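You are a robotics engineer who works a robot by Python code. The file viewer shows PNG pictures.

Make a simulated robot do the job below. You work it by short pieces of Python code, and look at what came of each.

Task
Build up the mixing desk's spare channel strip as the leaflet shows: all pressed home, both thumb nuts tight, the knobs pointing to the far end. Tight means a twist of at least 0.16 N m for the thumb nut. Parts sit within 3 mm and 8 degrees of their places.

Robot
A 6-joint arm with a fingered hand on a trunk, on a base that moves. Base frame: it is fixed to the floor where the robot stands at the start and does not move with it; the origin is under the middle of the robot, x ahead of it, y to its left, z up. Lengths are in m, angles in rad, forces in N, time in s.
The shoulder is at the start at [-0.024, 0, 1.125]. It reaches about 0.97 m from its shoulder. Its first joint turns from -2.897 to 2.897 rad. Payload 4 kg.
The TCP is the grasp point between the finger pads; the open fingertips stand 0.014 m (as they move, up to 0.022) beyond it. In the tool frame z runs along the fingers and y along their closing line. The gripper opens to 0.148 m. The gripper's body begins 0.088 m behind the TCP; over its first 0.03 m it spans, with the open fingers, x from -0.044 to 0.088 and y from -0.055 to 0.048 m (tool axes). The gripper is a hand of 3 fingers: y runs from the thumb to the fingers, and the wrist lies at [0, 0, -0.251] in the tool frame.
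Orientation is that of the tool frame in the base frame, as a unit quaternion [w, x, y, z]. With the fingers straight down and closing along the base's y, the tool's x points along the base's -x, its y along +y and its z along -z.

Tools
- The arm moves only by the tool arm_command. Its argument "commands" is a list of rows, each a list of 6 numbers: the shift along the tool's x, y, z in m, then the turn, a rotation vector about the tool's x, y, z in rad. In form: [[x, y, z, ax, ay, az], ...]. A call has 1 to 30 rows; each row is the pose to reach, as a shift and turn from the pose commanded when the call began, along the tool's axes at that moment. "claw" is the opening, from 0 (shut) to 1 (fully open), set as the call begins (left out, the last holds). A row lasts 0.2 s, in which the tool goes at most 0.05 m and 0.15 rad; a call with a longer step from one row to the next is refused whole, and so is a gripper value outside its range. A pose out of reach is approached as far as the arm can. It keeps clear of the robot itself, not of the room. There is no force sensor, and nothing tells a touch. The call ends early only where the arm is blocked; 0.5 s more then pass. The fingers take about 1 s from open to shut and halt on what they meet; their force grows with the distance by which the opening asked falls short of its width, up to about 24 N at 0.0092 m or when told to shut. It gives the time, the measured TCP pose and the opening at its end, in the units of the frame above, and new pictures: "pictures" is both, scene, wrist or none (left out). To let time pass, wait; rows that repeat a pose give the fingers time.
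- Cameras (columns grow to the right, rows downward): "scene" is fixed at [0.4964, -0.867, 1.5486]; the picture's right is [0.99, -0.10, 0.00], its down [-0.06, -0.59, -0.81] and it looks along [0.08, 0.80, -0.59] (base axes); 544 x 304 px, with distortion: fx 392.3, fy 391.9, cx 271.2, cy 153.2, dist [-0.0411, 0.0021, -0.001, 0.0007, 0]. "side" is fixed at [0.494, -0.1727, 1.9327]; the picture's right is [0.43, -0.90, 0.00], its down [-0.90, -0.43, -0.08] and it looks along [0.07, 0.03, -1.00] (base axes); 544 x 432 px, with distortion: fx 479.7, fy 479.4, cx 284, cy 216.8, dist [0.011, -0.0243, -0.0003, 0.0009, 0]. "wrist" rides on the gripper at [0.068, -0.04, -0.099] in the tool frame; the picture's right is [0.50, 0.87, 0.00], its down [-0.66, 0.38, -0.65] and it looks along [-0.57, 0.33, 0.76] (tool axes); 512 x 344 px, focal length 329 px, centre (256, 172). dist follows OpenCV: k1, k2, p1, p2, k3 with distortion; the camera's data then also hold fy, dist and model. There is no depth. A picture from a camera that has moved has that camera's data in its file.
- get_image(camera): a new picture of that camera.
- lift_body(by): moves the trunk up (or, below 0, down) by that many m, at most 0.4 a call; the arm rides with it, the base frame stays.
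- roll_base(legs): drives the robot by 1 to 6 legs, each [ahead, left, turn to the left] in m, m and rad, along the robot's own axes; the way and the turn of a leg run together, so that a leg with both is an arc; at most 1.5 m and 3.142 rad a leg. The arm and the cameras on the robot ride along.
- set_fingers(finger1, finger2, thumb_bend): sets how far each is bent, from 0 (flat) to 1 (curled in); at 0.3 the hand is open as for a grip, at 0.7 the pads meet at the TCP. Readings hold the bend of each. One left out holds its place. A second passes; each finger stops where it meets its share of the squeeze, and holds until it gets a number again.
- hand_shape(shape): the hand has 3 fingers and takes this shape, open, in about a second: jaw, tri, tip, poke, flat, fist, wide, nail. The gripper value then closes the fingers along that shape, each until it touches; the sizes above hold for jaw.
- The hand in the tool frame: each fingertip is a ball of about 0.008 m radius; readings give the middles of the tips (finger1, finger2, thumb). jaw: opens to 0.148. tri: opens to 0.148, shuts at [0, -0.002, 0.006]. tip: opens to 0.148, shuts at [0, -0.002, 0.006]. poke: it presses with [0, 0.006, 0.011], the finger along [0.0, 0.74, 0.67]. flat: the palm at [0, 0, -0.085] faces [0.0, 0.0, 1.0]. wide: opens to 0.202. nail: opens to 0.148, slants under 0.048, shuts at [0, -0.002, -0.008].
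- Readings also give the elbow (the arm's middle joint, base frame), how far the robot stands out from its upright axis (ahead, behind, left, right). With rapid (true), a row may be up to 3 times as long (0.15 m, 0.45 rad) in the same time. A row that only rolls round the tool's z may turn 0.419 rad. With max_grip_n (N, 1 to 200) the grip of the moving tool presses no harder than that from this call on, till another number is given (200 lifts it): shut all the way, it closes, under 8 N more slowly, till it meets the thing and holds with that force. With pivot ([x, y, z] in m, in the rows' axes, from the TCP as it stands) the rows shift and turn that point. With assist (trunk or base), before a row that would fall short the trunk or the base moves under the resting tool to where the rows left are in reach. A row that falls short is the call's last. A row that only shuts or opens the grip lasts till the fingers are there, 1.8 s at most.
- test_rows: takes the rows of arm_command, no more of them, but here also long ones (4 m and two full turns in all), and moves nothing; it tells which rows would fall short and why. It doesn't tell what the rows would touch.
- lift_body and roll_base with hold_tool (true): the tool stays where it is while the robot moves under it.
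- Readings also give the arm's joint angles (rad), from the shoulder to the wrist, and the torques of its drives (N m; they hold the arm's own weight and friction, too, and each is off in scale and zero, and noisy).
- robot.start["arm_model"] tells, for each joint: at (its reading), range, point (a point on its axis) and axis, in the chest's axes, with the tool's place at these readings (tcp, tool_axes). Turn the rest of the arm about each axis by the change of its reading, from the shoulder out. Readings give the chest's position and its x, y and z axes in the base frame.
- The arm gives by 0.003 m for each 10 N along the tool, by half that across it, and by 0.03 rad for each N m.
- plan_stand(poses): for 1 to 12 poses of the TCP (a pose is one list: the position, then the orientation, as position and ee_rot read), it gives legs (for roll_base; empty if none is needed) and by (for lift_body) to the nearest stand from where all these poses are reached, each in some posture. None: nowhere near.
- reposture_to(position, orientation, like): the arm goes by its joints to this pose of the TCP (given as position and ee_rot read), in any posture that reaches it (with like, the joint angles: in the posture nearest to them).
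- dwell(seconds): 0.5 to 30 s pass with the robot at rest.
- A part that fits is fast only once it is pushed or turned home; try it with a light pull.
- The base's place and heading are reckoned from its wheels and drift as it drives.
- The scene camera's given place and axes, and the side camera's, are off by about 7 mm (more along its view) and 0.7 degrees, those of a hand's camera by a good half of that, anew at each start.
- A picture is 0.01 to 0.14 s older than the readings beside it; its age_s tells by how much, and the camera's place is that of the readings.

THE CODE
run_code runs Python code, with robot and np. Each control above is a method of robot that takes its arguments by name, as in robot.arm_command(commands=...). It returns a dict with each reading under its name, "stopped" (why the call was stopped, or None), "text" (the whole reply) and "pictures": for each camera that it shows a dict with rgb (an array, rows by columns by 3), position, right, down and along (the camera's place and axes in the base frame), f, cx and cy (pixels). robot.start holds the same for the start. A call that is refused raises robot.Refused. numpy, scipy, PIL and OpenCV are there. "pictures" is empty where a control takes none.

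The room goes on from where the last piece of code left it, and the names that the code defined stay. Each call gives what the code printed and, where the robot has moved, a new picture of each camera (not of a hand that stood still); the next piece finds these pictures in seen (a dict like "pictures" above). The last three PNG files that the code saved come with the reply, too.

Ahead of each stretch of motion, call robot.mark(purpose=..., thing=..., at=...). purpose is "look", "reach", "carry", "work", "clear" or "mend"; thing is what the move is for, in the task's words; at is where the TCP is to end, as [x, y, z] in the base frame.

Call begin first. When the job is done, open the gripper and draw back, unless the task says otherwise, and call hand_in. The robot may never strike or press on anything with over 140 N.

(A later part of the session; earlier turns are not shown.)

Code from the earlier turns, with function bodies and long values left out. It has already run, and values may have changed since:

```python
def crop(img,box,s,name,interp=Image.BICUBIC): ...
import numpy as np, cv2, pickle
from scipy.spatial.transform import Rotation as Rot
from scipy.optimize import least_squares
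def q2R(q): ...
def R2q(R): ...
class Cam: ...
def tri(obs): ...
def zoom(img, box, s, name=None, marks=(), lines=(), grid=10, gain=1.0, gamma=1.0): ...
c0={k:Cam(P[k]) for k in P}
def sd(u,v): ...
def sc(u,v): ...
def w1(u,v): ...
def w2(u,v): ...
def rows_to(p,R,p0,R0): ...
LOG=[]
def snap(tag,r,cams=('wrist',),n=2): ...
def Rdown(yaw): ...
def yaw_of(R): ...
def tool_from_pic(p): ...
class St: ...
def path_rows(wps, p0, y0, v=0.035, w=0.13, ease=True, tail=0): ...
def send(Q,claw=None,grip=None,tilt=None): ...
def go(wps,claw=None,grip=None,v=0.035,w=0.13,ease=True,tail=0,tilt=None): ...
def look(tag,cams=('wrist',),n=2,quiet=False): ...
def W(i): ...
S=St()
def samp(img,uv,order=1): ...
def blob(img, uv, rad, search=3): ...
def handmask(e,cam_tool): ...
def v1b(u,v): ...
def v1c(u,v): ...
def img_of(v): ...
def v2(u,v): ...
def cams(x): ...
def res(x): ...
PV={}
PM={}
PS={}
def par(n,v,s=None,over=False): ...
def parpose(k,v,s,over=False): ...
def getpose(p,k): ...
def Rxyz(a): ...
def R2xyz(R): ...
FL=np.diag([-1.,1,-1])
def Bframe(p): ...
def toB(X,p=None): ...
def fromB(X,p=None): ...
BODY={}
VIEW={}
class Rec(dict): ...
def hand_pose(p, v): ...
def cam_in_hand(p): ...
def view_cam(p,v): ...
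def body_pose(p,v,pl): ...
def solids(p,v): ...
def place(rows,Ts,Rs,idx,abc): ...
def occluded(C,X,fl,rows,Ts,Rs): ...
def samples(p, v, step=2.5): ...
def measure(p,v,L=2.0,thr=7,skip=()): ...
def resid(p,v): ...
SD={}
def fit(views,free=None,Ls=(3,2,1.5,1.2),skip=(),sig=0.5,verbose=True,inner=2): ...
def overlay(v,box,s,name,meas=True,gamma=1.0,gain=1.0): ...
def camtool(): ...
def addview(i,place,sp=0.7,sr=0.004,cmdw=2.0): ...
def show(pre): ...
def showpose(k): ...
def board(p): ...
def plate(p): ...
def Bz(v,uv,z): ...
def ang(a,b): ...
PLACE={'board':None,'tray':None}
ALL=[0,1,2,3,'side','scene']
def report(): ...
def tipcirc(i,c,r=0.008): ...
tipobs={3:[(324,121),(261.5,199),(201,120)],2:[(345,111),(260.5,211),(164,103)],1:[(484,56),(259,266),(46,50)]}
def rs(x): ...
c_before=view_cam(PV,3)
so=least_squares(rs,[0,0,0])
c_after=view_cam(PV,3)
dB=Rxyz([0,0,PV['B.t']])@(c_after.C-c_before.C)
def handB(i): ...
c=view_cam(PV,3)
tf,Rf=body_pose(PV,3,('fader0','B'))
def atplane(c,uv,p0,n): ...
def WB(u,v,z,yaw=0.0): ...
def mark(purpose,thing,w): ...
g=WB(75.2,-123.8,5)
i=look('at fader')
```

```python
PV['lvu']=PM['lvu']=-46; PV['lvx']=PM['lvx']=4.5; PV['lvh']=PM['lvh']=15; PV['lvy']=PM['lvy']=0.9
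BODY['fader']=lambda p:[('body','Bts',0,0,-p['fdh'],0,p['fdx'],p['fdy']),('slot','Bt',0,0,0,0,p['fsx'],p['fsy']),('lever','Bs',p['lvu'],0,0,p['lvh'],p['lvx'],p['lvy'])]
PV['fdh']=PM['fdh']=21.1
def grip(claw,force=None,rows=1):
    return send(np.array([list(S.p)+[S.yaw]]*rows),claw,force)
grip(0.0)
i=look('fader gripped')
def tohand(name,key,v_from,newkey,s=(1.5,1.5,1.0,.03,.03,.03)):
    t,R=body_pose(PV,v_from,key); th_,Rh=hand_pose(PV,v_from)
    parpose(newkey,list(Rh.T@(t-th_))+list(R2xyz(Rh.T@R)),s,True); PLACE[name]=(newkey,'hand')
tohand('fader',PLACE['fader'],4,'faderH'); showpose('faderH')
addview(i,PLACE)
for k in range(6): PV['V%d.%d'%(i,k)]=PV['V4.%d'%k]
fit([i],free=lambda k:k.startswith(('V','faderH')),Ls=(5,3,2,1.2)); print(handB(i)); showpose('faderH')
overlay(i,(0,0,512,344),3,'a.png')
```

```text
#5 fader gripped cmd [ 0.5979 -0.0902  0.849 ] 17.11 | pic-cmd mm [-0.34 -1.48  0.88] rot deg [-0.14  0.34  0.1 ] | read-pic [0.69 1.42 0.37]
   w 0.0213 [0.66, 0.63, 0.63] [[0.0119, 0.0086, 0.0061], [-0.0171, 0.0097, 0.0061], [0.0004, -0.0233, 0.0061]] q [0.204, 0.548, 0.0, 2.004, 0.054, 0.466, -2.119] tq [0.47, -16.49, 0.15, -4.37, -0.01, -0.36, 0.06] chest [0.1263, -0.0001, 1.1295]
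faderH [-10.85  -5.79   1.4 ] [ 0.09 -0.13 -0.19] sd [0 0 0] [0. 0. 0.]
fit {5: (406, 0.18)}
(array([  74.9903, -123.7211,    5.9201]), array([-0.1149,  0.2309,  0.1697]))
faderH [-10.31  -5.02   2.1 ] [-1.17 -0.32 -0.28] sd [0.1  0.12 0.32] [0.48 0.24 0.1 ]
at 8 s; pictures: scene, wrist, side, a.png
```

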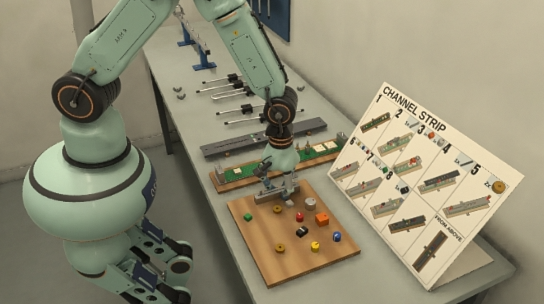

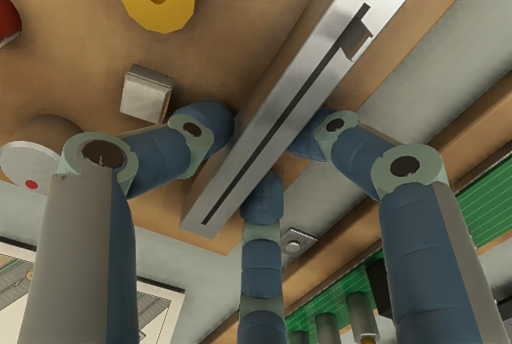

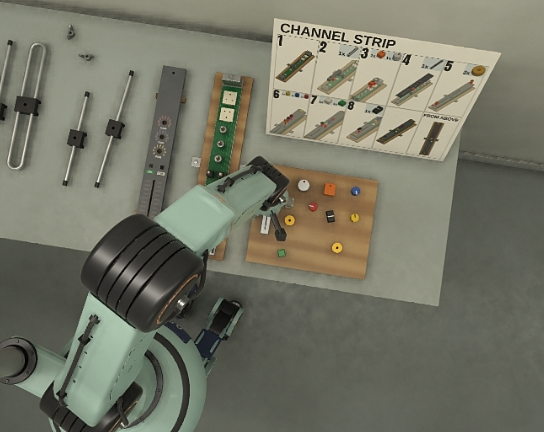

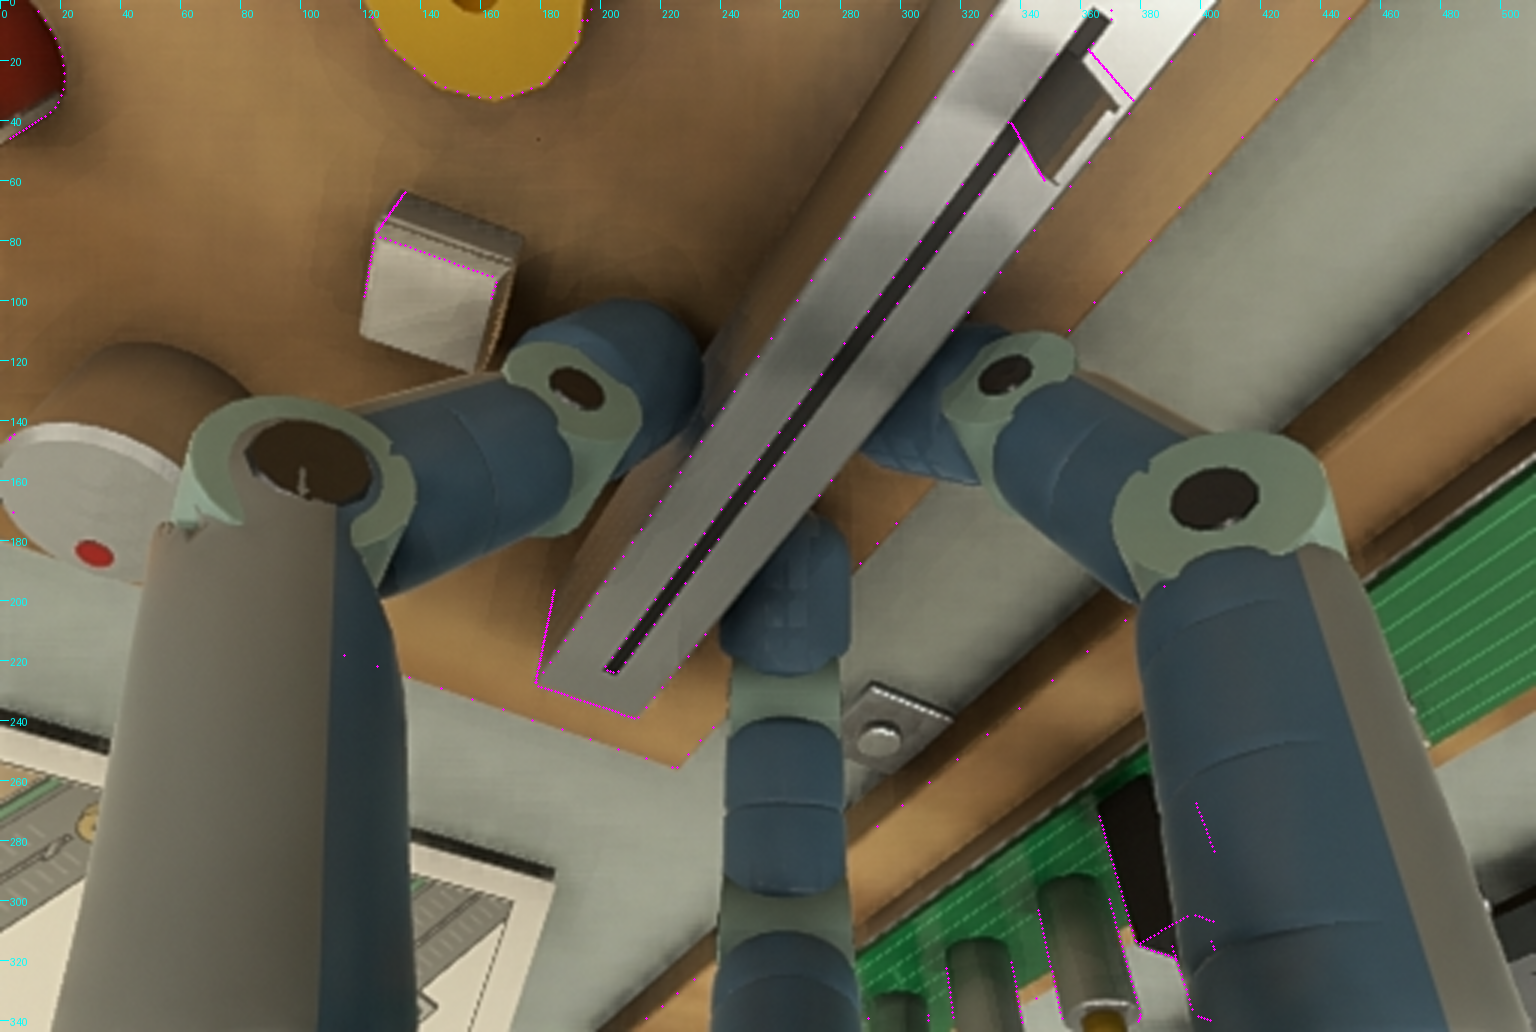

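```python
lib5=r'''
def handmask(e,cam_tool):
    m=np.zeros((344,512),np.uint8)
    tips=np.array(e['read']['fingertips']); uv=cam_tool.proj(tips); dist=np.linalg.norm(tips-cam_tool.C,axis=1)
    rr=np.hypot(tips[:,0],tips[:,1])
    def cap(a,ra,c,rc):
        for t in np.linspace(0,1,30):
            p=np.array(a)*(1-t)+np.array(c)*t; cv2.circle(m,(int(p[0]),int(p[1])),int(ra*(1-t)+rc*t),1,-1)
    def ip(r,T):
        T=np.array(T); return np.array([np.interp(r,T[:,0],T[:,k]) for k in range(1,T.shape[1])])
    a=ip(rr[0],[(0.004,375,172,310,134,425),(0.0147,404,168,336,127,440),(0.026,441,161,364,117,455),(0.0347,463,158,386,109,462),(0.082,515,152,495,68,480)])
    b=ip(rr[2],[(0.004,155,166,238,148,95),(0.0233,100,157,191,133,78),(0.0284,84,155,176,127,72),(0.041,46,152,144,114,62),(0.082,27,148,38,62,50)])
    r=329.3*0.0103/dist
    for tip,ri,k,rb in ((uv[0],r[0],a,58),(uv[2],r[2],b,64)):
        cap(tip,ri,k[2:4],ri+4); cap(k[2:4],ri+4,k[:2]+[0,5],38); cap(k[:2],47,k[:2],47); cap(k[:2]+[0,20],44,(k[4],344),rb)
    cap(uv[1],r[1]+2,(261,344),28)
    return m
def WB(u,v,z,yaw=0.0): return list(fromB([u,v,z]))+[PV['B.t']+np.radians(yaw)]
def mark(purpose,thing,w): robot.mark(purpose=purpose,thing=thing,at=[round(float(a),4) for a in w[:3]])
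def grip(claw,force=None,rows=1): return send(np.array([list(S.p)+[S.yaw]]*rows),claw,force)
def handB(i):
    t,R=hand_pose(PV,i); return t.round(2),np.degrees(R2xyz(R)).round(2)
def partB(i,name):
    t,R=body_pose(PV,i,VIEW[i]['place'][name]); return t.round(2),np.degrees(R2xyz(R)).round(2)
def cmdB(): return toB(S.p).round(2),round(float(np.degrees(S.yaw-PV['B.t'])),2)
def tohand(name,key,v_from,newkey,s=(1.5,1.5,1.0,.03,.03,.03)):
    t,R=body_pose(PV,v_from,key); th_,Rh=hand_pose(PV,v_from)
    parpose(newkey,list(Rh.T@(t-th_))+list(R2xyz(Rh.T@R)),s,True); PLACE[name]=(newkey,'hand')
def rekey(name,newkey,s):
    k,par_=PLACE[name]; parpose(newkey,getpose(PV,k),s,True); PLACE[name]=(newkey,par_)
def track(i,name=None,s=(0.7,0.7,0.5,.015,.015,.015),Ls=(4,2.5,1.5,1.2),**kw):
    if name: rekey(name,'%s_%d'%(name,i),s)
    addview(i,PLACE,**kw); fr=('V%d.'%i,)+((PLACE[name][0]+'.',) if name else ())
    fit([i],free=lambda k:k.startswith(fr),Ls=Ls)
    print('cmd',cmdB(),'hand',handB(i),'sd',np.array([SD['V%d.%d'%(i,k)] for k in range(3)]).round(2))
    if name: showpose(PLACE[name][0]); print(name,'in B',partB(i,name))
def save():
    pickle.dump(dict(PV=PV,PM=PM,PS=PS,PLACE=PLACE,S=S.__dict__,VP={v:VIEW[v]['place'] for v in VIEW}),open('/workdir/state.pkl','wb'))
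'''
open('/workdir/lib5.py','w').write(lib5); exec(lib5)
for v in range(6): VIEW[v]['mask']=handmask(LOG[v],camtool())
PV['lvu']=-45.5; PV['lvx']=4.0
fit([2,3,4,5],free=lambda k:k.startswith(('lv','faderH','fs','fd','V4','V5')) and k!='fs',Ls=(2,1.5,1.2)); show(['lv','fs','fd']); showpose('faderH')
h=getpose(PV,'faderH'); g=WB(30-h[0],-h[1],31,-np.degrees(h[5]))
mark('carry','fader',WB(30-h[0],-h[1],19))
go([WB(75.2,-123.8,48),WB(30-h[0],-h[1],52,-np.degrees(h[5])),g],v=0.03)
i=look('fader hover',('wrist','scene')); track(i,'fader')
overlay(i,(0,0,512,344),3,'a.png')
```

```text
fit {2: (949, 0.13), 3: (718, 0.14), 4: (477, 0.19), 5: (447, 0.15)}
fs=80.02(0.18) fdx=62.69(0.08) fdy=8.80(0.02) fdh=21.08(2.50) fsx=54.30(0.14) fsy=1.14(0.01) lvu=-46.01(0.04) lvx=3.83(0.06) lvy=1.34(0.14) lvh=15.02(2.50)
faderH [-9.91 -5.02  2.2 ] [-0.83  0.02 -0.2 ] sd [0.09 0.11 0.3 ] [0.48 0.23 0.1 ]
#6 fader hover cmd [0.5262 0.0225 0.875 ] 17.31 | pic-cmd mm [-0.34  1.03 -0.56] rot deg [-0.14  0.29 -0.07] | read-pic [ 0.32  0.19 -0.69]
   w 0.0203 [0.71, 0.71, 0.63] [[0.0038, 0.0069, 0.0029], [-0.0076, 0.0068, 0.0019], [-0.0001, -0.0214, 0.0047]] q [-0.059, 0.374, 0.0, 2.276, -0.028, 0.365, -1.78] tq [0.19, -14.57, -0.05, -3.85, 0.07, -0.04, 0.0] chest [0.1266, -0.0002, 1.1295]
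fit {6: (528, 0.24)}
cmd (array([39.91,  5.02, 31.  ]), 0.2) hand (array([40.25,  5.77, 29.9 ]), array([-0.12,  0.17,  0.12])) sd [0.07 0.06 0.06]
fader_6 [-9.67 -5.29  2.41] [-0.86 -1.17 -1.53] sd [0.07 0.09 0.23] [0.46 0.27 0.1 ]
fader in B (array([30.59,  0.46, 32.35]), array([-0.97, -1.  , -1.41]))
at 10 s; pictures: scene, wrist, side, a.png
```

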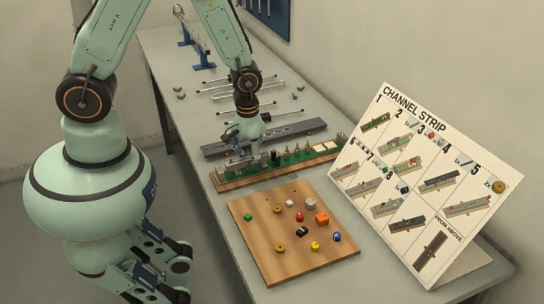

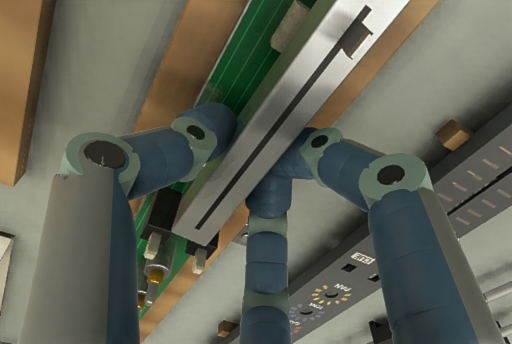

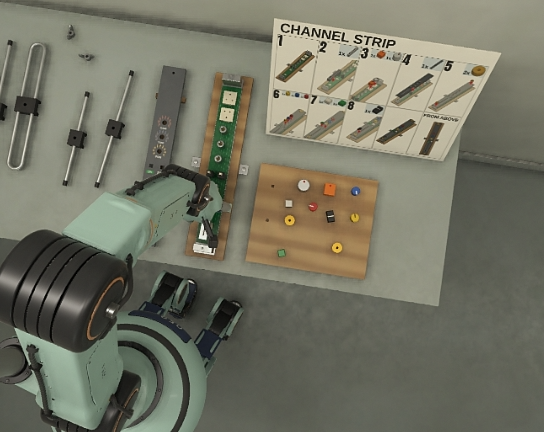

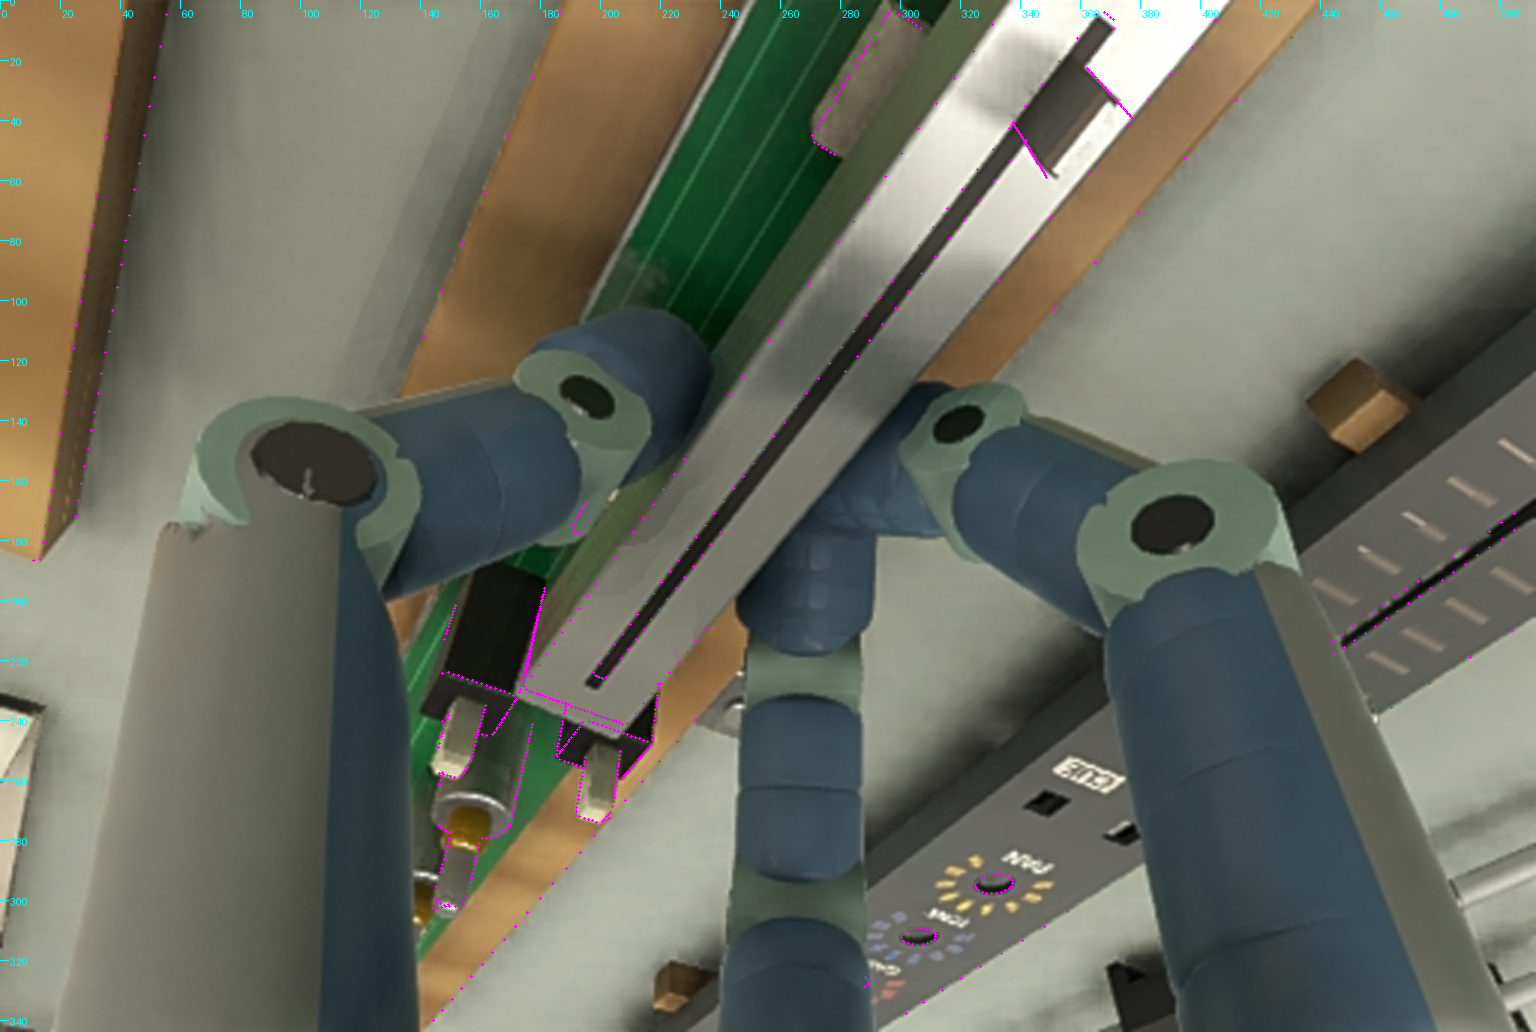

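```python
sdimg=robot.get_image(camera='side')['pictures']['side']['rgb'].astype(np.float32)
cs=view_cam(PV,'side')
for uv in [(272.5,186),(267.5,220)]:
    b_,q=blob(sdimg,uv,1.3,2); print(b_,q,cs.atz(b_,-13.6)-getpose(PV,'fader0')[:3])
c=view_cam(PV,6)
# corners by eye in the overlay
obs={(62.7,8.8,0):(619/3,738/3),(62.7,-8.8,0):(517/3,691/3),(54.1,0,0):(591/3,686/3),(-54.1,0,0):(1107/3,20/3)}
k=PLACE['fader'][0]
def rs(x):
    for j in range(6): PV['%s.%d'%(k,j)]=x[j]
    t,R=body_pose(PV,6,PLACE['fader'])
    return np.r_[np.concatenate([c.proj(t+R@np.array(a))-b for a,b in obs.items()]),x[3]/0.02]
so=least_squares(rs,getpose(PV,k)); print(so.fun.round(1)); showpose(k)
for j in range(6): PM['%s.%d'%(k,j)]=so.x[j]; PS['%s.%d'%(k,j)]=[2,2,2,.05,.05,.05][j]
BODY['fader']=lambda p:[('body','Btsb',0,0,-p['fdh'],0,p['fdx'],p['fdy']),('slot','Bt',0,0,0,0,p['fsx'],p['fsy']),('lever','B',p['lvu'],0,0,p['lvh'],p['lvx'],p['lvy'])]
fit([6],free=lambda n:n.startswith((k,'V6')),Ls=(2,1.5,1.2)); showpose(k); print(handB(6),partB(6,'fader'))
overlay(6,(130,0,420,310),4,'a.png')
zoom(LOG[6]['pics']['scene']['rgb'],(205,125,305,195),12,'b.png')
```

```text
[272.8149 186.1704] 113.98305 [ 49.7056  -0.3327 -21.1189]
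[267.4035 220.2073] 83.48668 [-30.1954  -0.3389 -21.1189]
[-0.1 -1.  -0.6  1.5  0.5 -0.7  0.   0.   0.8]
fader_6 [-9.54 -5.7   3.46] [ 0.87 -2.01 -1.88] sd [0.07 0.09 0.23] [0.46 0.27 0.1 ]
fit {6: (548, 0.17)}
fader_6 [-9.25 -5.67  3.38] [ 2.74 -2.61 -2.05] sd [0.09 0.09 0.22] [0.14 0.21 0.07]
(array([40.28,  5.74, 29.89]), array([-0.11,  0.18,  0.12])) (array([31.05,  0.06, 33.31]), array([ 2.63, -2.43, -1.94]))
at 10 s; pictures: a.png, b.png
```

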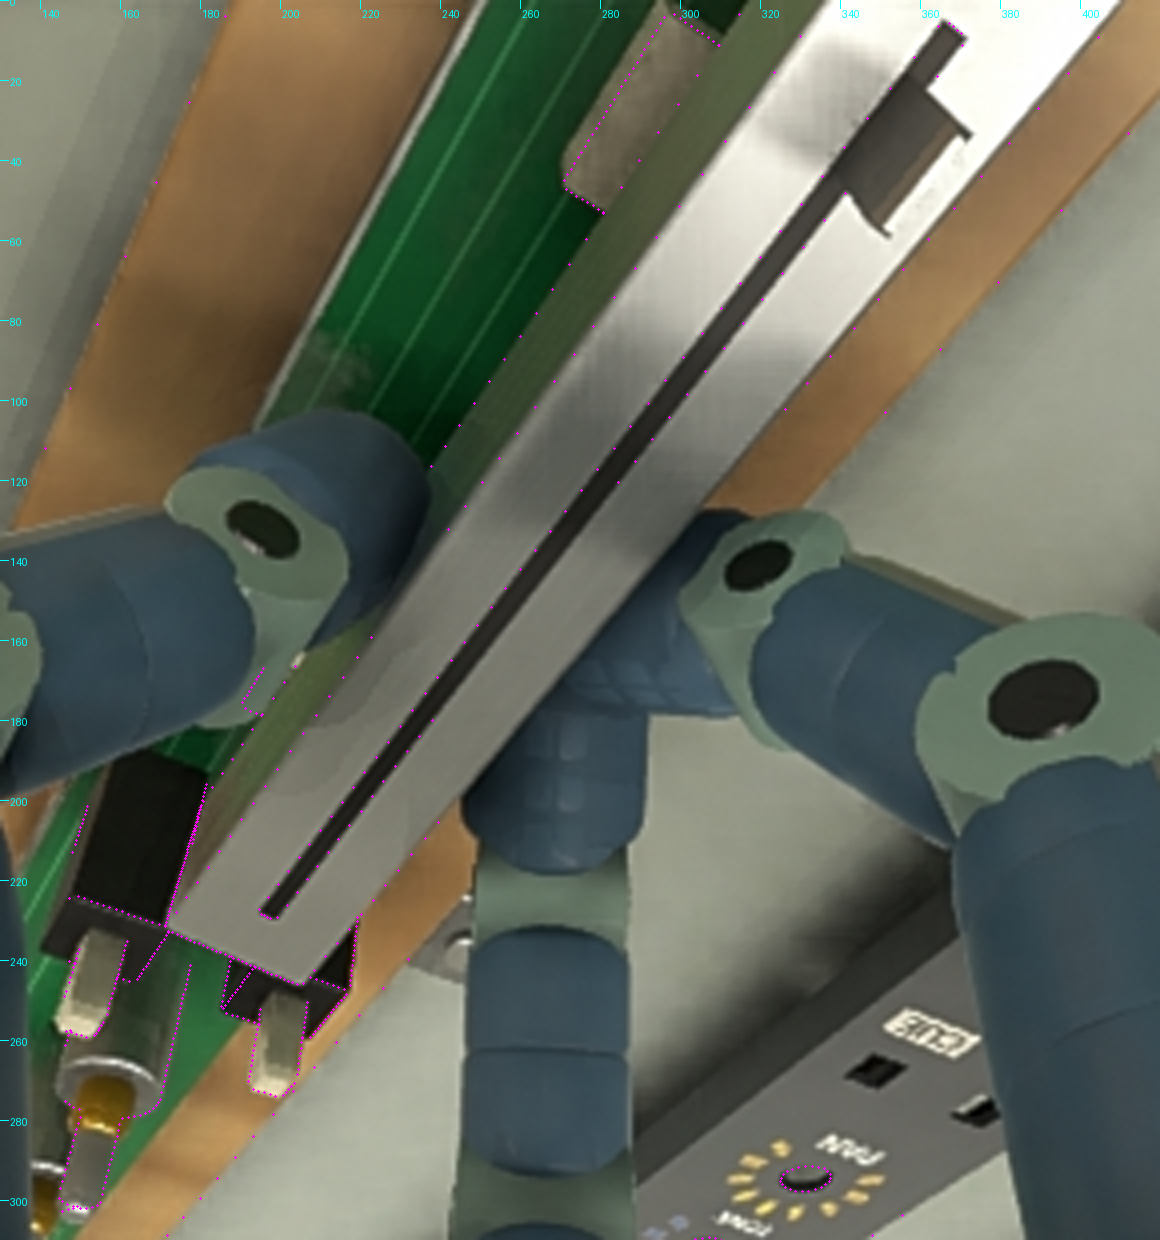

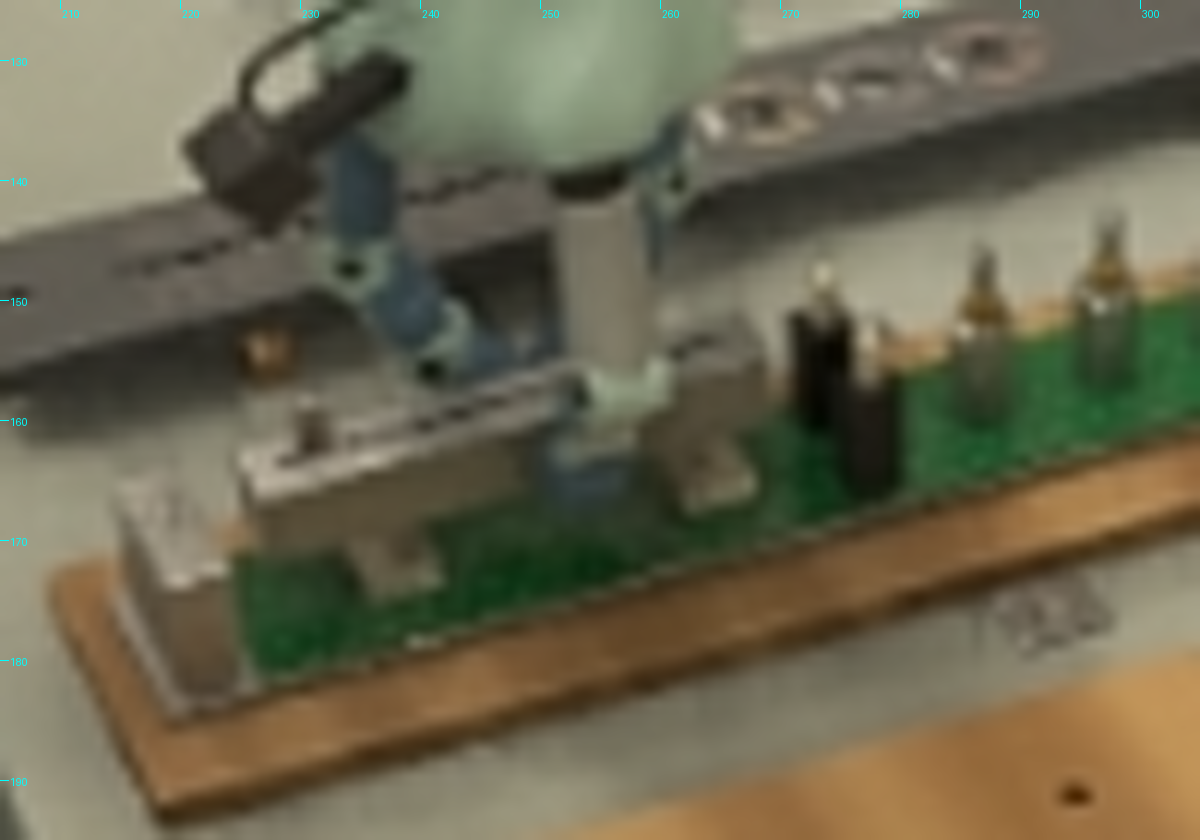

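```python
lib6=r'''
def send(Q,claw=None,grip=None,tilt=None,frac=1.0):
    r=None; t0=Rot.from_matrix(S.tilt).as_rotvec(); t1=t0 if tilt is None else Rot.from_matrix(tilt).as_rotvec(); N=len(Q)
    for k in range(0,N,30):
        q=Q[k:k+30]; rows=[]
        for j,x in enumerate(q):
            T=Rot.from_rotvec(t0+(t1-t0)*min(1,(k+j+1)/max(1,N*frac))).as_matrix(); R=T@Rdown(x[3])
            rows.append([float(a) for a in list(S.R.T@(x[:3]-S.p))+list(Rot.from_matrix(S.R.T@R).as_rotvec())])
        kw={}
        if claw is not None and k==0: kw['claw']=float(claw)
        if grip is not None and k==0: kw['max_grip_n']=grip
        r=robot.arm_command(commands=rows,pictures='none',**kw)
        S.p=q[-1][:3].copy(); S.yaw=q[-1][3]; S.R=R; S.tilt=T; S.r=r
        if r['stopped']:
            print('STOPPED',r['stopped'],r['text']); break
    return r
def go(wps,claw=None,grip=None,v=0.035,w=0.13,ease=True,tail=0,tilt=None,frac=1.0):
    if np.ndim(wps[0])==0: wps=[wps]
    return send(path_rows(wps,S.p,S.yaw,v,w,ease,tail),claw,grip,tilt,frac)
def aim(i,name,t,yaw=0.0,level=1.0,ref=(0,0,0),corr=1.0):
    # command that brings the part's point ref (part frame) to t (B) with that yaw, from what view i shows
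    th_,Rh=hand_pose(PV,i); tp,Rp=body_pose(PV,i,VIEW[i]['place'][name]); a=R2xyz(Rp)
    Rt=Rxyz([a[0]*(1-level),a[1]*(1-level),np.radians(yaw)]); dR=Rt@Rp.T
    th2=np.array(t,float)+dR@(th_-tp-Rp@np.array(ref,float))
    o,RB=Bframe(PV); cp,cy,cR=LOG[i]['cmd']
    p=fromB(th2)+corr*(cp-fromB(th_)); R=RB@dR@RB.T@cR
    e=R2xyz(R@FL); y=cy+(e[2]-cy+np.pi)%(2*np.pi)-np.pi
    return list(p)+[y],Rxyz([e[0],e[1],0])
'''
open('/workdir/lib6.py','w').write(lib6); exec(lib6)
fit([2,3,4,'scene',6],free=lambda n:n.startswith((k,'V6','fdh')),Ls=(2,1.5,1.2)); show(['fdh']); showpose(k); print(partB(6,'fader'))
g,T=aim(6,'fader',(30,0,PV['fdh']+7)); print(toB(g[:3]),np.degrees(g[3]-PV['B.t']),np.degrees(R2xyz(T)))
go(g,tilt=T,v=0.003,ease=False)
i=look('fader low'); 
parpose('tmp',getpose(PV,k),[1]*6)
track(i,'fader',s=(1,1,1,.03,.03,.03))
overlay(i,(130,0,420,310),4,'a.png')
```

```text
fit {2: (956, 0.13), 3: (708, 0.14), 4: (470, 0.18), 'scene': (915, 0.15), 6: (551, 0.18)}
fdh=22.08(0.19)
fader_6 [-9.24 -5.57  3.13] [ 3.16 -2.88 -2.13] sd [0.09 0.09 0.24] [0.16 0.23 0.07]
(array([31.06,  0.16, 33.06]), array([ 3.05, -2.69, -2.02]))
[38.4845  4.9949 26.2962] 2.3394321113265133 [-3.7685  1.5373  0.    ]
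#7 fader low cmd [0.5249 0.022  0.8703] 19.45 | pic-cmd mm [ 0.44  0.91 -0.39] rot deg [-0.11 -0.05 -0.11] | read-pic [0.29 0.75 0.05]
   w 0.0203 [0.71, 0.71, 0.63] [[0.0038, 0.0069, 0.0029], [-0.0076, 0.0068, 0.0019], [-0.0001, -0.0214, 0.0047]] q [-0.101, 0.393, 0.0, 2.257, -0.199, 0.4, -1.616] tq [-0.14, -14.66, 0.07, -3.87, -0.06, 0.08, 0.03] chest [0.1267, -0.0002, 1.1295]
fit {7: (506, 0.16)}
cmd (array([38.48,  4.99, 26.3 ]), 2.34) hand (array([39.35,  5.96, 26.1 ]), array([-3.19,  2.51,  2.28])) sd [0.07 0.06 0.06]
fader_7 [-9.25 -5.54  3.06] [ 3.18 -2.97 -2.15] sd [0.09 0.1  0.26] [0.14 0.25 0.08]
fader in B (array([30.47,  0.26, 29.88]), array([ 0.1 , -0.33, -0.02]))
at 10 s; pictures: scene, wrist, side, a.png
```

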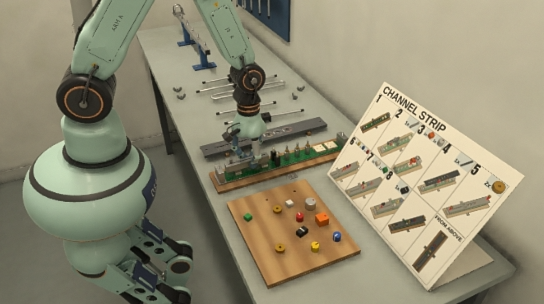

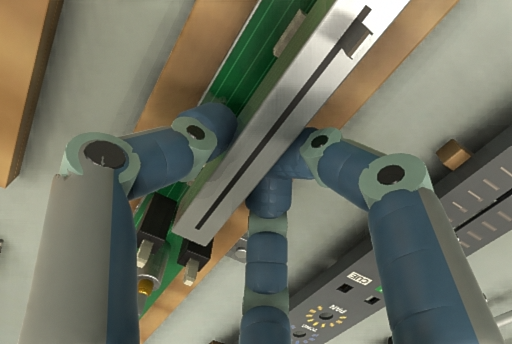

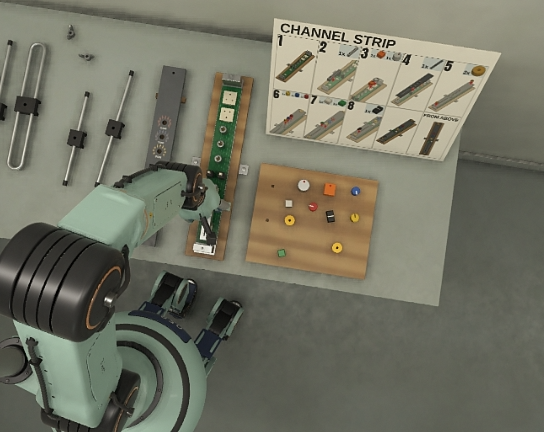

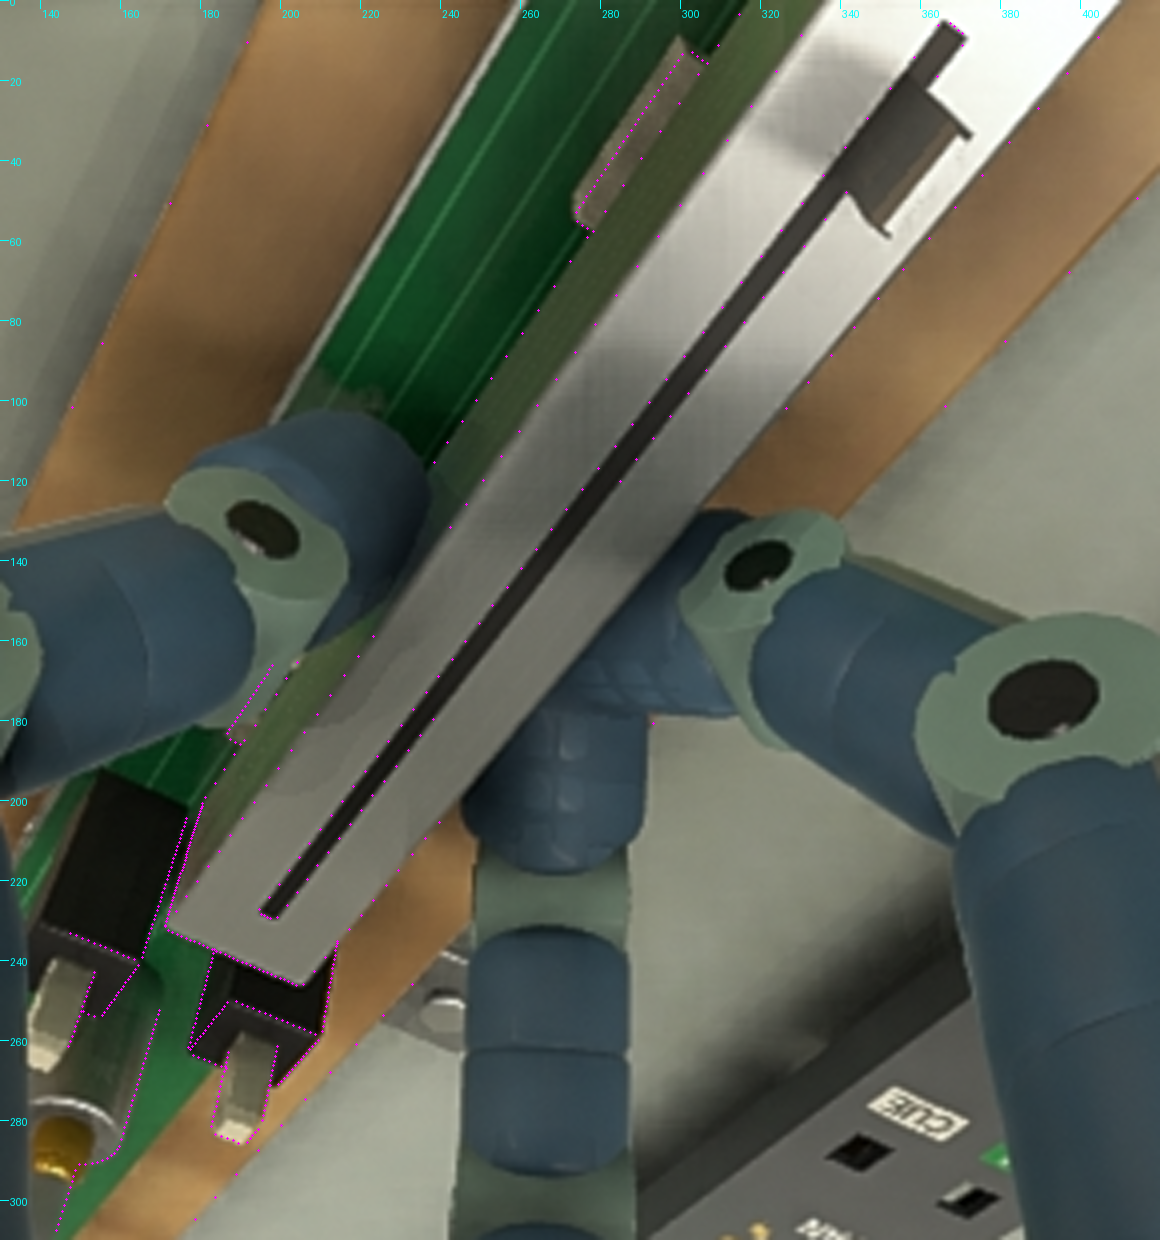

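```python
g,T=aim(7,'fader',(30.0,0,21.5-3.5),level=0.5)
mark('work','fader',g)
go(g,tilt=T,v=0.0025,ease=False,frac=0.2)
i=look('fader pressed')
addview(i,PLACE); 
rekey('fader','fader_%d'%i,(1.5,1.5,2,.04,.04,.04)); VIEW[i]['place']=dict(PLACE)
PV['V%d.2'%i]=2; PS['V%d.2'%i]=3
fit([i],free=lambda n:n.startswith(('V%d.'%i,'fader_%d'%i)),Ls=(6,4,2.5,1.5,1.2)); print(cmdB(),handB(i),partB(i,'fader')); showpose('fader_%d'%i)
overlay(i,(0,0,512,344),3,'a.png')
```

```text
#8 fader pressed cmd [0.5245 0.0216 0.8584] 19.48 | pic-cmd mm [-0.05  1.11  3.38] rot deg [-0.03 -0.27 -0.1 ] | read-pic [ 1.98 -0.26  0.69]
   w 0.0203 [0.71, 0.71, 0.63] [[0.0036, 0.0079, 0.0031], [-0.0074, 0.0082, 0.0016], [0.0006, -0.0197, 0.0051]] q [-0.099, 0.417, 0.0, 2.257, -0.211, 0.375, -1.606] tq [1.69, -10.92, 0.05, -1.65, -0.32, 0.06, -0.03] chest [0.1265, 0.0002, 1.1297]
fit {8: (482, 0.2)}
(array([38.  ,  4.73, 14.38]), 2.37) (array([39.2 ,  5.38, 17.55]), array([-3.18,  2.48,  2.36])) (array([30.43,  0.05, 21.26]), array([-0.37, -0.39, -0.05]))
fader_8 [-9.13 -5.15  3.03] [ 2.69 -2.98 -2.3 ] sd [0.09 0.12 0.31] [0.17 0.29 0.1 ]
at 12 s; pictures: scene, wrist, side, a.png
```

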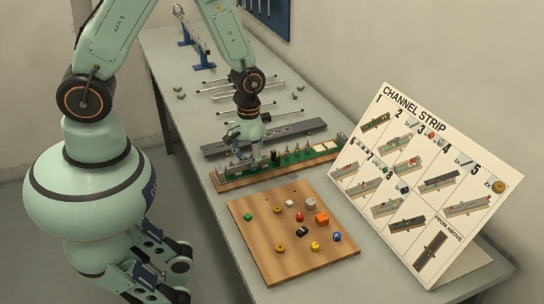

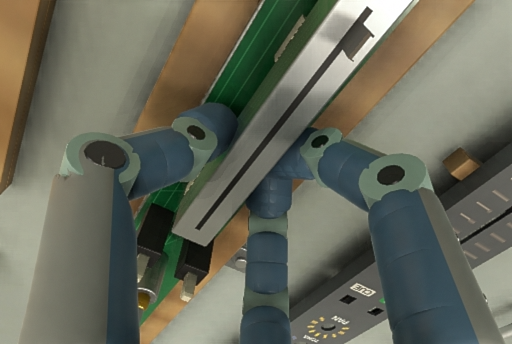

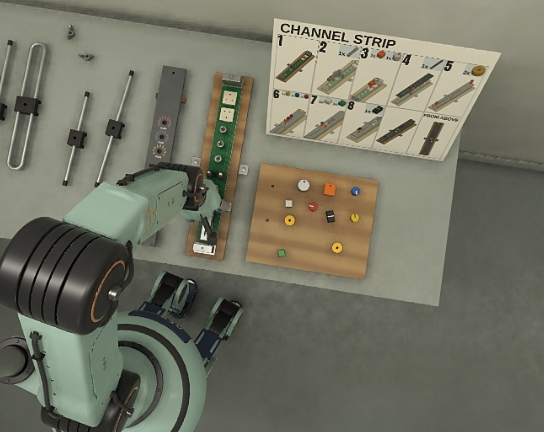

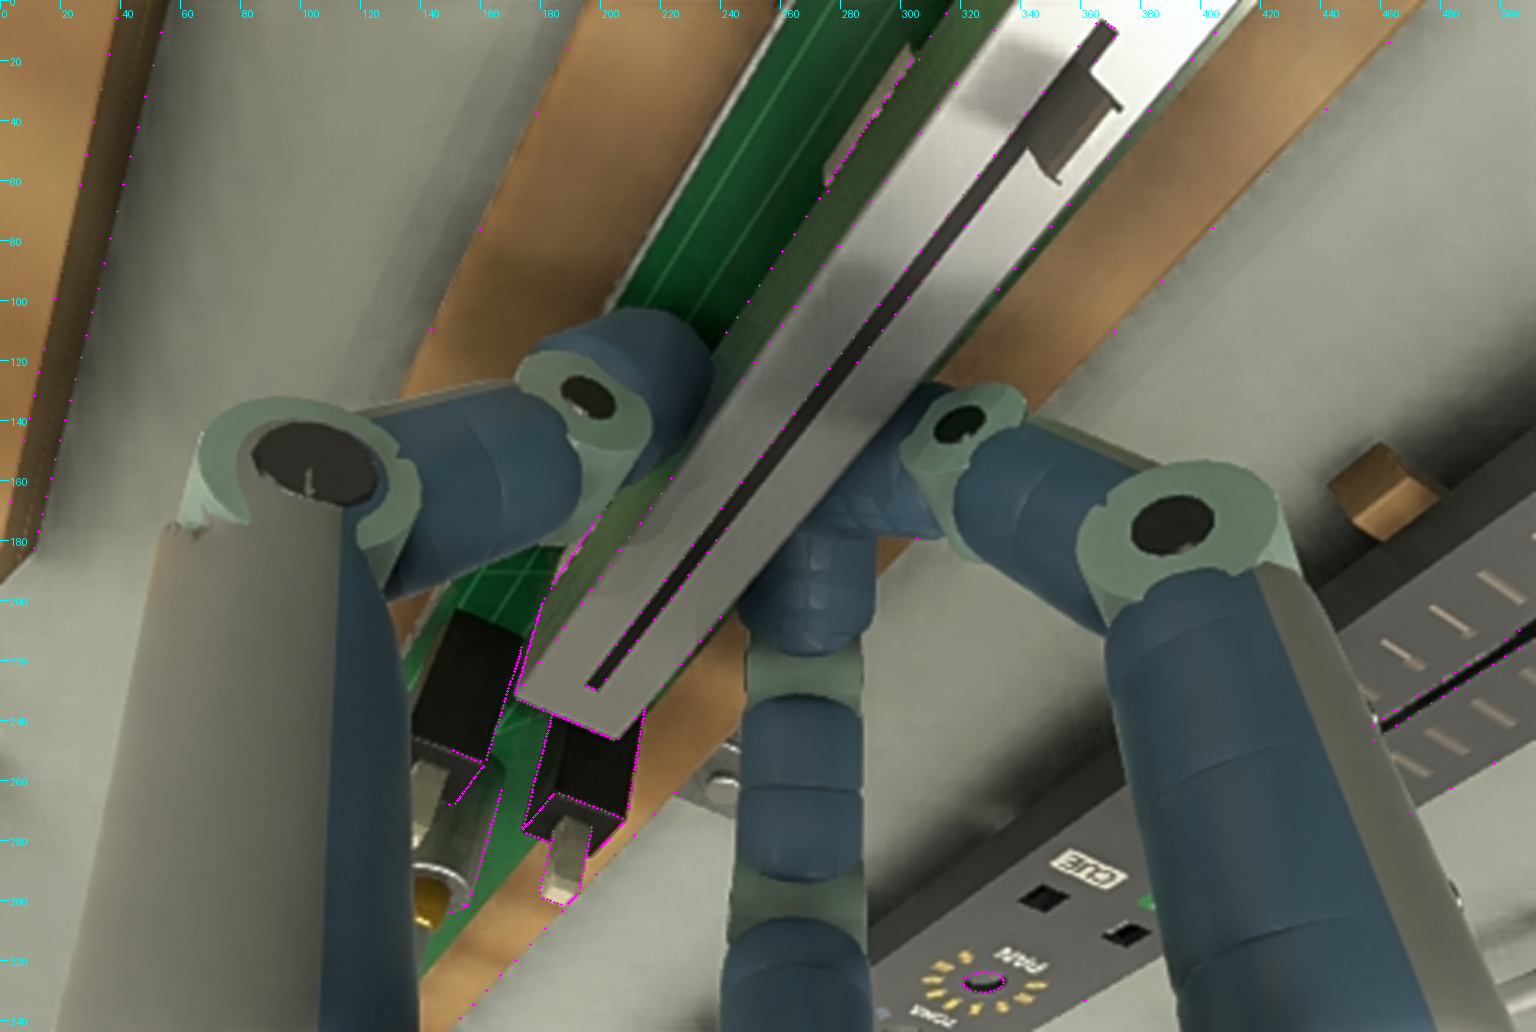

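```python
def track(i,name=None,s=(0.7,0.7,0.5,.015,.015,.015),Ls=(4,2.5,1.5,1.2),contact=False,**kw):
    if name: rekey(name,'%s_%d'%(name,i),s)
    if contact: kw.update(cmdw=0,sp=1.2)
    addview(i,PLACE,**kw); fr=('V%d.'%i,)+((PLACE[name][0]+'.',) if name else ())
    fit([i],free=lambda k:k.startswith(fr),Ls=Ls)
    print('cmd',cmdB(),'hand',handB(i),'sd',np.array([SD['V%d.%d'%(i,k)] for k in range(3)]).round(2))
    if name: showpose(PLACE[name][0]); print(name,'in B',partB(i,name))
def dz(d,v=0.0025,**kw): return go(list(S.p+[0,0,d/1e3])+[S.yaw],v=v,ease=False,**kw)
dz(-4)
i=look('fader pressed more'); track(i,'fader',s=(1,1,1.5,.03,.03,.03),contact=True)
dz(9.0,v=0.004)
i=look('fader pulled'); track(i,'fader',s=(1,1,1.5,.03,.03,.03),contact=True)
```

```text
#9 fader pressed more cmd [0.5245 0.0216 0.8544] 19.48 | pic-cmd mm [-0.39  1.57  6.18] rot deg [-0.02 -0.38 -0.17] | read-pic [ 1.72 -1.81  0.59]
   w 0.0206 [0.71, 0.71, 0.63] [[0.0036, 0.0079, 0.0031], [-0.0074, 0.0082, 0.0016], [0.0006, -0.0197, 0.0051]] q [-0.099, 0.419, 0.0, 2.257, -0.215, 0.374, -1.6] tq [1.4, -7.5, 0.09, -0.75, -0.24, -0.43, -0.02] chest [0.126, 0.0, 1.1297]
fit {9: (486, 0.2)}
cmd (array([38.  ,  4.73, 10.38]), 2.37) hand (array([39.23,  5.34, 16.9 ]), array([-3.25,  2.34,  2.32])) sd [0.1  0.06 0.06]
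fader_9 [-9.15 -5.13  3.68] [ 2.72 -2.82 -2.28] sd [0.09 0.12 0.3 ] [0.17 0.28 0.09]
fader in B (array([30.46,  0.08, 21.25]), array([-0.43, -0.37, -0.07]))
#10 fader pulled cmd [0.5245 0.0216 0.8634] 19.48 | pic-cmd mm [ 0.51  1.79 -0.6 ] rot deg [ 0.01 -0.14 -0.2 ] | read-pic [ 1.72 -0.93 -0.73]
   w 0.0202 [0.71, 0.71, 0.63] [[0.0033, 0.0082, 0.0027], [-0.0074, 0.0082, 0.0016], [0.0006, -0.0197, 0.0051]] q [-0.099, 0.412, 0.0, 2.258, -0.206, 0.379, -1.611] tq [-0.62, -17.75, 0.05, -3.17, 0.16, 0.8, 0.03] chest [0.1269, -0.0001, 1.1285]
fit {10: (488, 0.17)}
cmd (array([38.  ,  4.73, 19.38]), 2.37) hand (array([39.  ,  5.08, 17.89]), array([-3.21,  2.48,  2.27])) sd [0.09 0.06 0.06]
fader_10 [-8.83 -4.67  2.99] [ 2.71 -2.83 -2.29] sd [0.09 0.12 0.3 ] [0.16 0.28 0.09]
fader in B (array([30.5 ,  0.26, 21.52]), array([-0.39, -0.25, -0.15]))
at 13 s; pictures: scene, wrist, side
```

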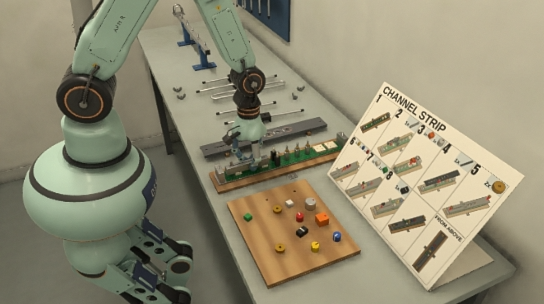

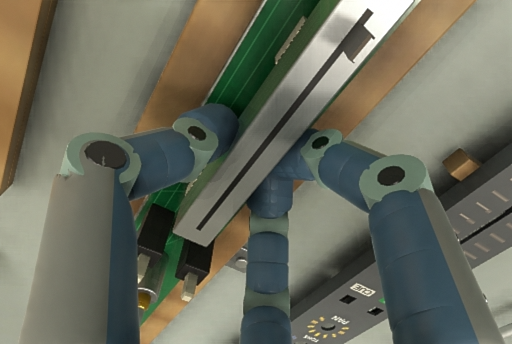

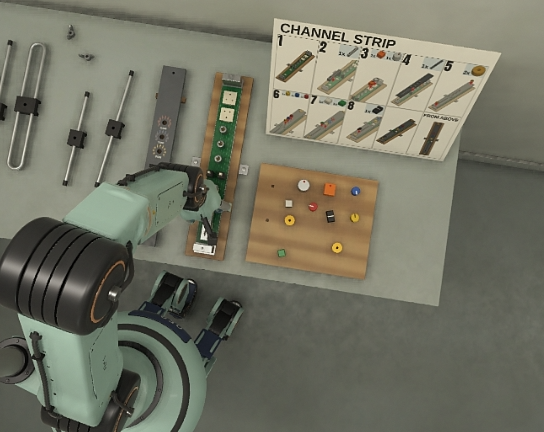

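```python
ct=camtool()
def hub(uv,ang,off):
    a=np.radians(ang); rad_=np.array([np.cos(a),np.sin(a),0]); n=np.array([-np.sin(a),np.cos(a),0])
    if n@ct.C<0: n=-n
    X=atplane(ct,uv,n*off,n); return np.array([X@rad_,X[2]])*1e3
for r_,d_,k_ in [(82,(492,70),(513,154)),(34.7,(385.5,105),(462,155.5)),(29,(369,110.5),(446,157)),(26,(363,113),(440,158)),(14.7,(335,124.5),(404.5,166)),(8,(319.5,141),(391,174))]:
    print('f1',r_,hub(d_,30,0.0085).round(1),hub(k_,30,0.009).round(1))
for r_,d_,k_ in [(82,(39,64),(27,146)),(41,(144.5,111),(47,147)),(28.4,(177,123),(85,150)),(23.3,(192,129),(103,154))]:
    print('th',r_,hub(d_,270,0.0085).round(1),hub(k_,270,0.009).round(1))
zoom(LOG[0]['pics']['side']['rgb'],(346,46,406,106),20,'a.png',grid=10)
zoom(LOG[0]['pics']['scene']['rgb'],(388,124,448,184),20,'b.png',grid=10)
```

```text
f1 82 [ 75.3 -15.6] [ 64.3 -46.4]
f1 34.7 [ 47.9 -10.6] [ 56.3 -41.9]
f1 29 [42.9 -9.7] [ 53.3 -40.6]
f1 26 [41.  -9.6] [ 52.1 -40.2]
f1 14.7 [31.6 -9.2] [ 44.4 -38.6]
f1 8 [ 25.4 -14.2] [ 40.8 -39.6]
th 82 [ 76.  -15.3] [ 64.5 -45.2]
th 41 [ 46.9 -14.7] [ 61.4 -43.4]
th 28.4 [ 36.8 -13.2] [ 54.7 -40. ]
th 23.3 [ 31.8 -12.8] [ 50.9 -39. ]
at 13 s; pictures: a.png, b.png
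```

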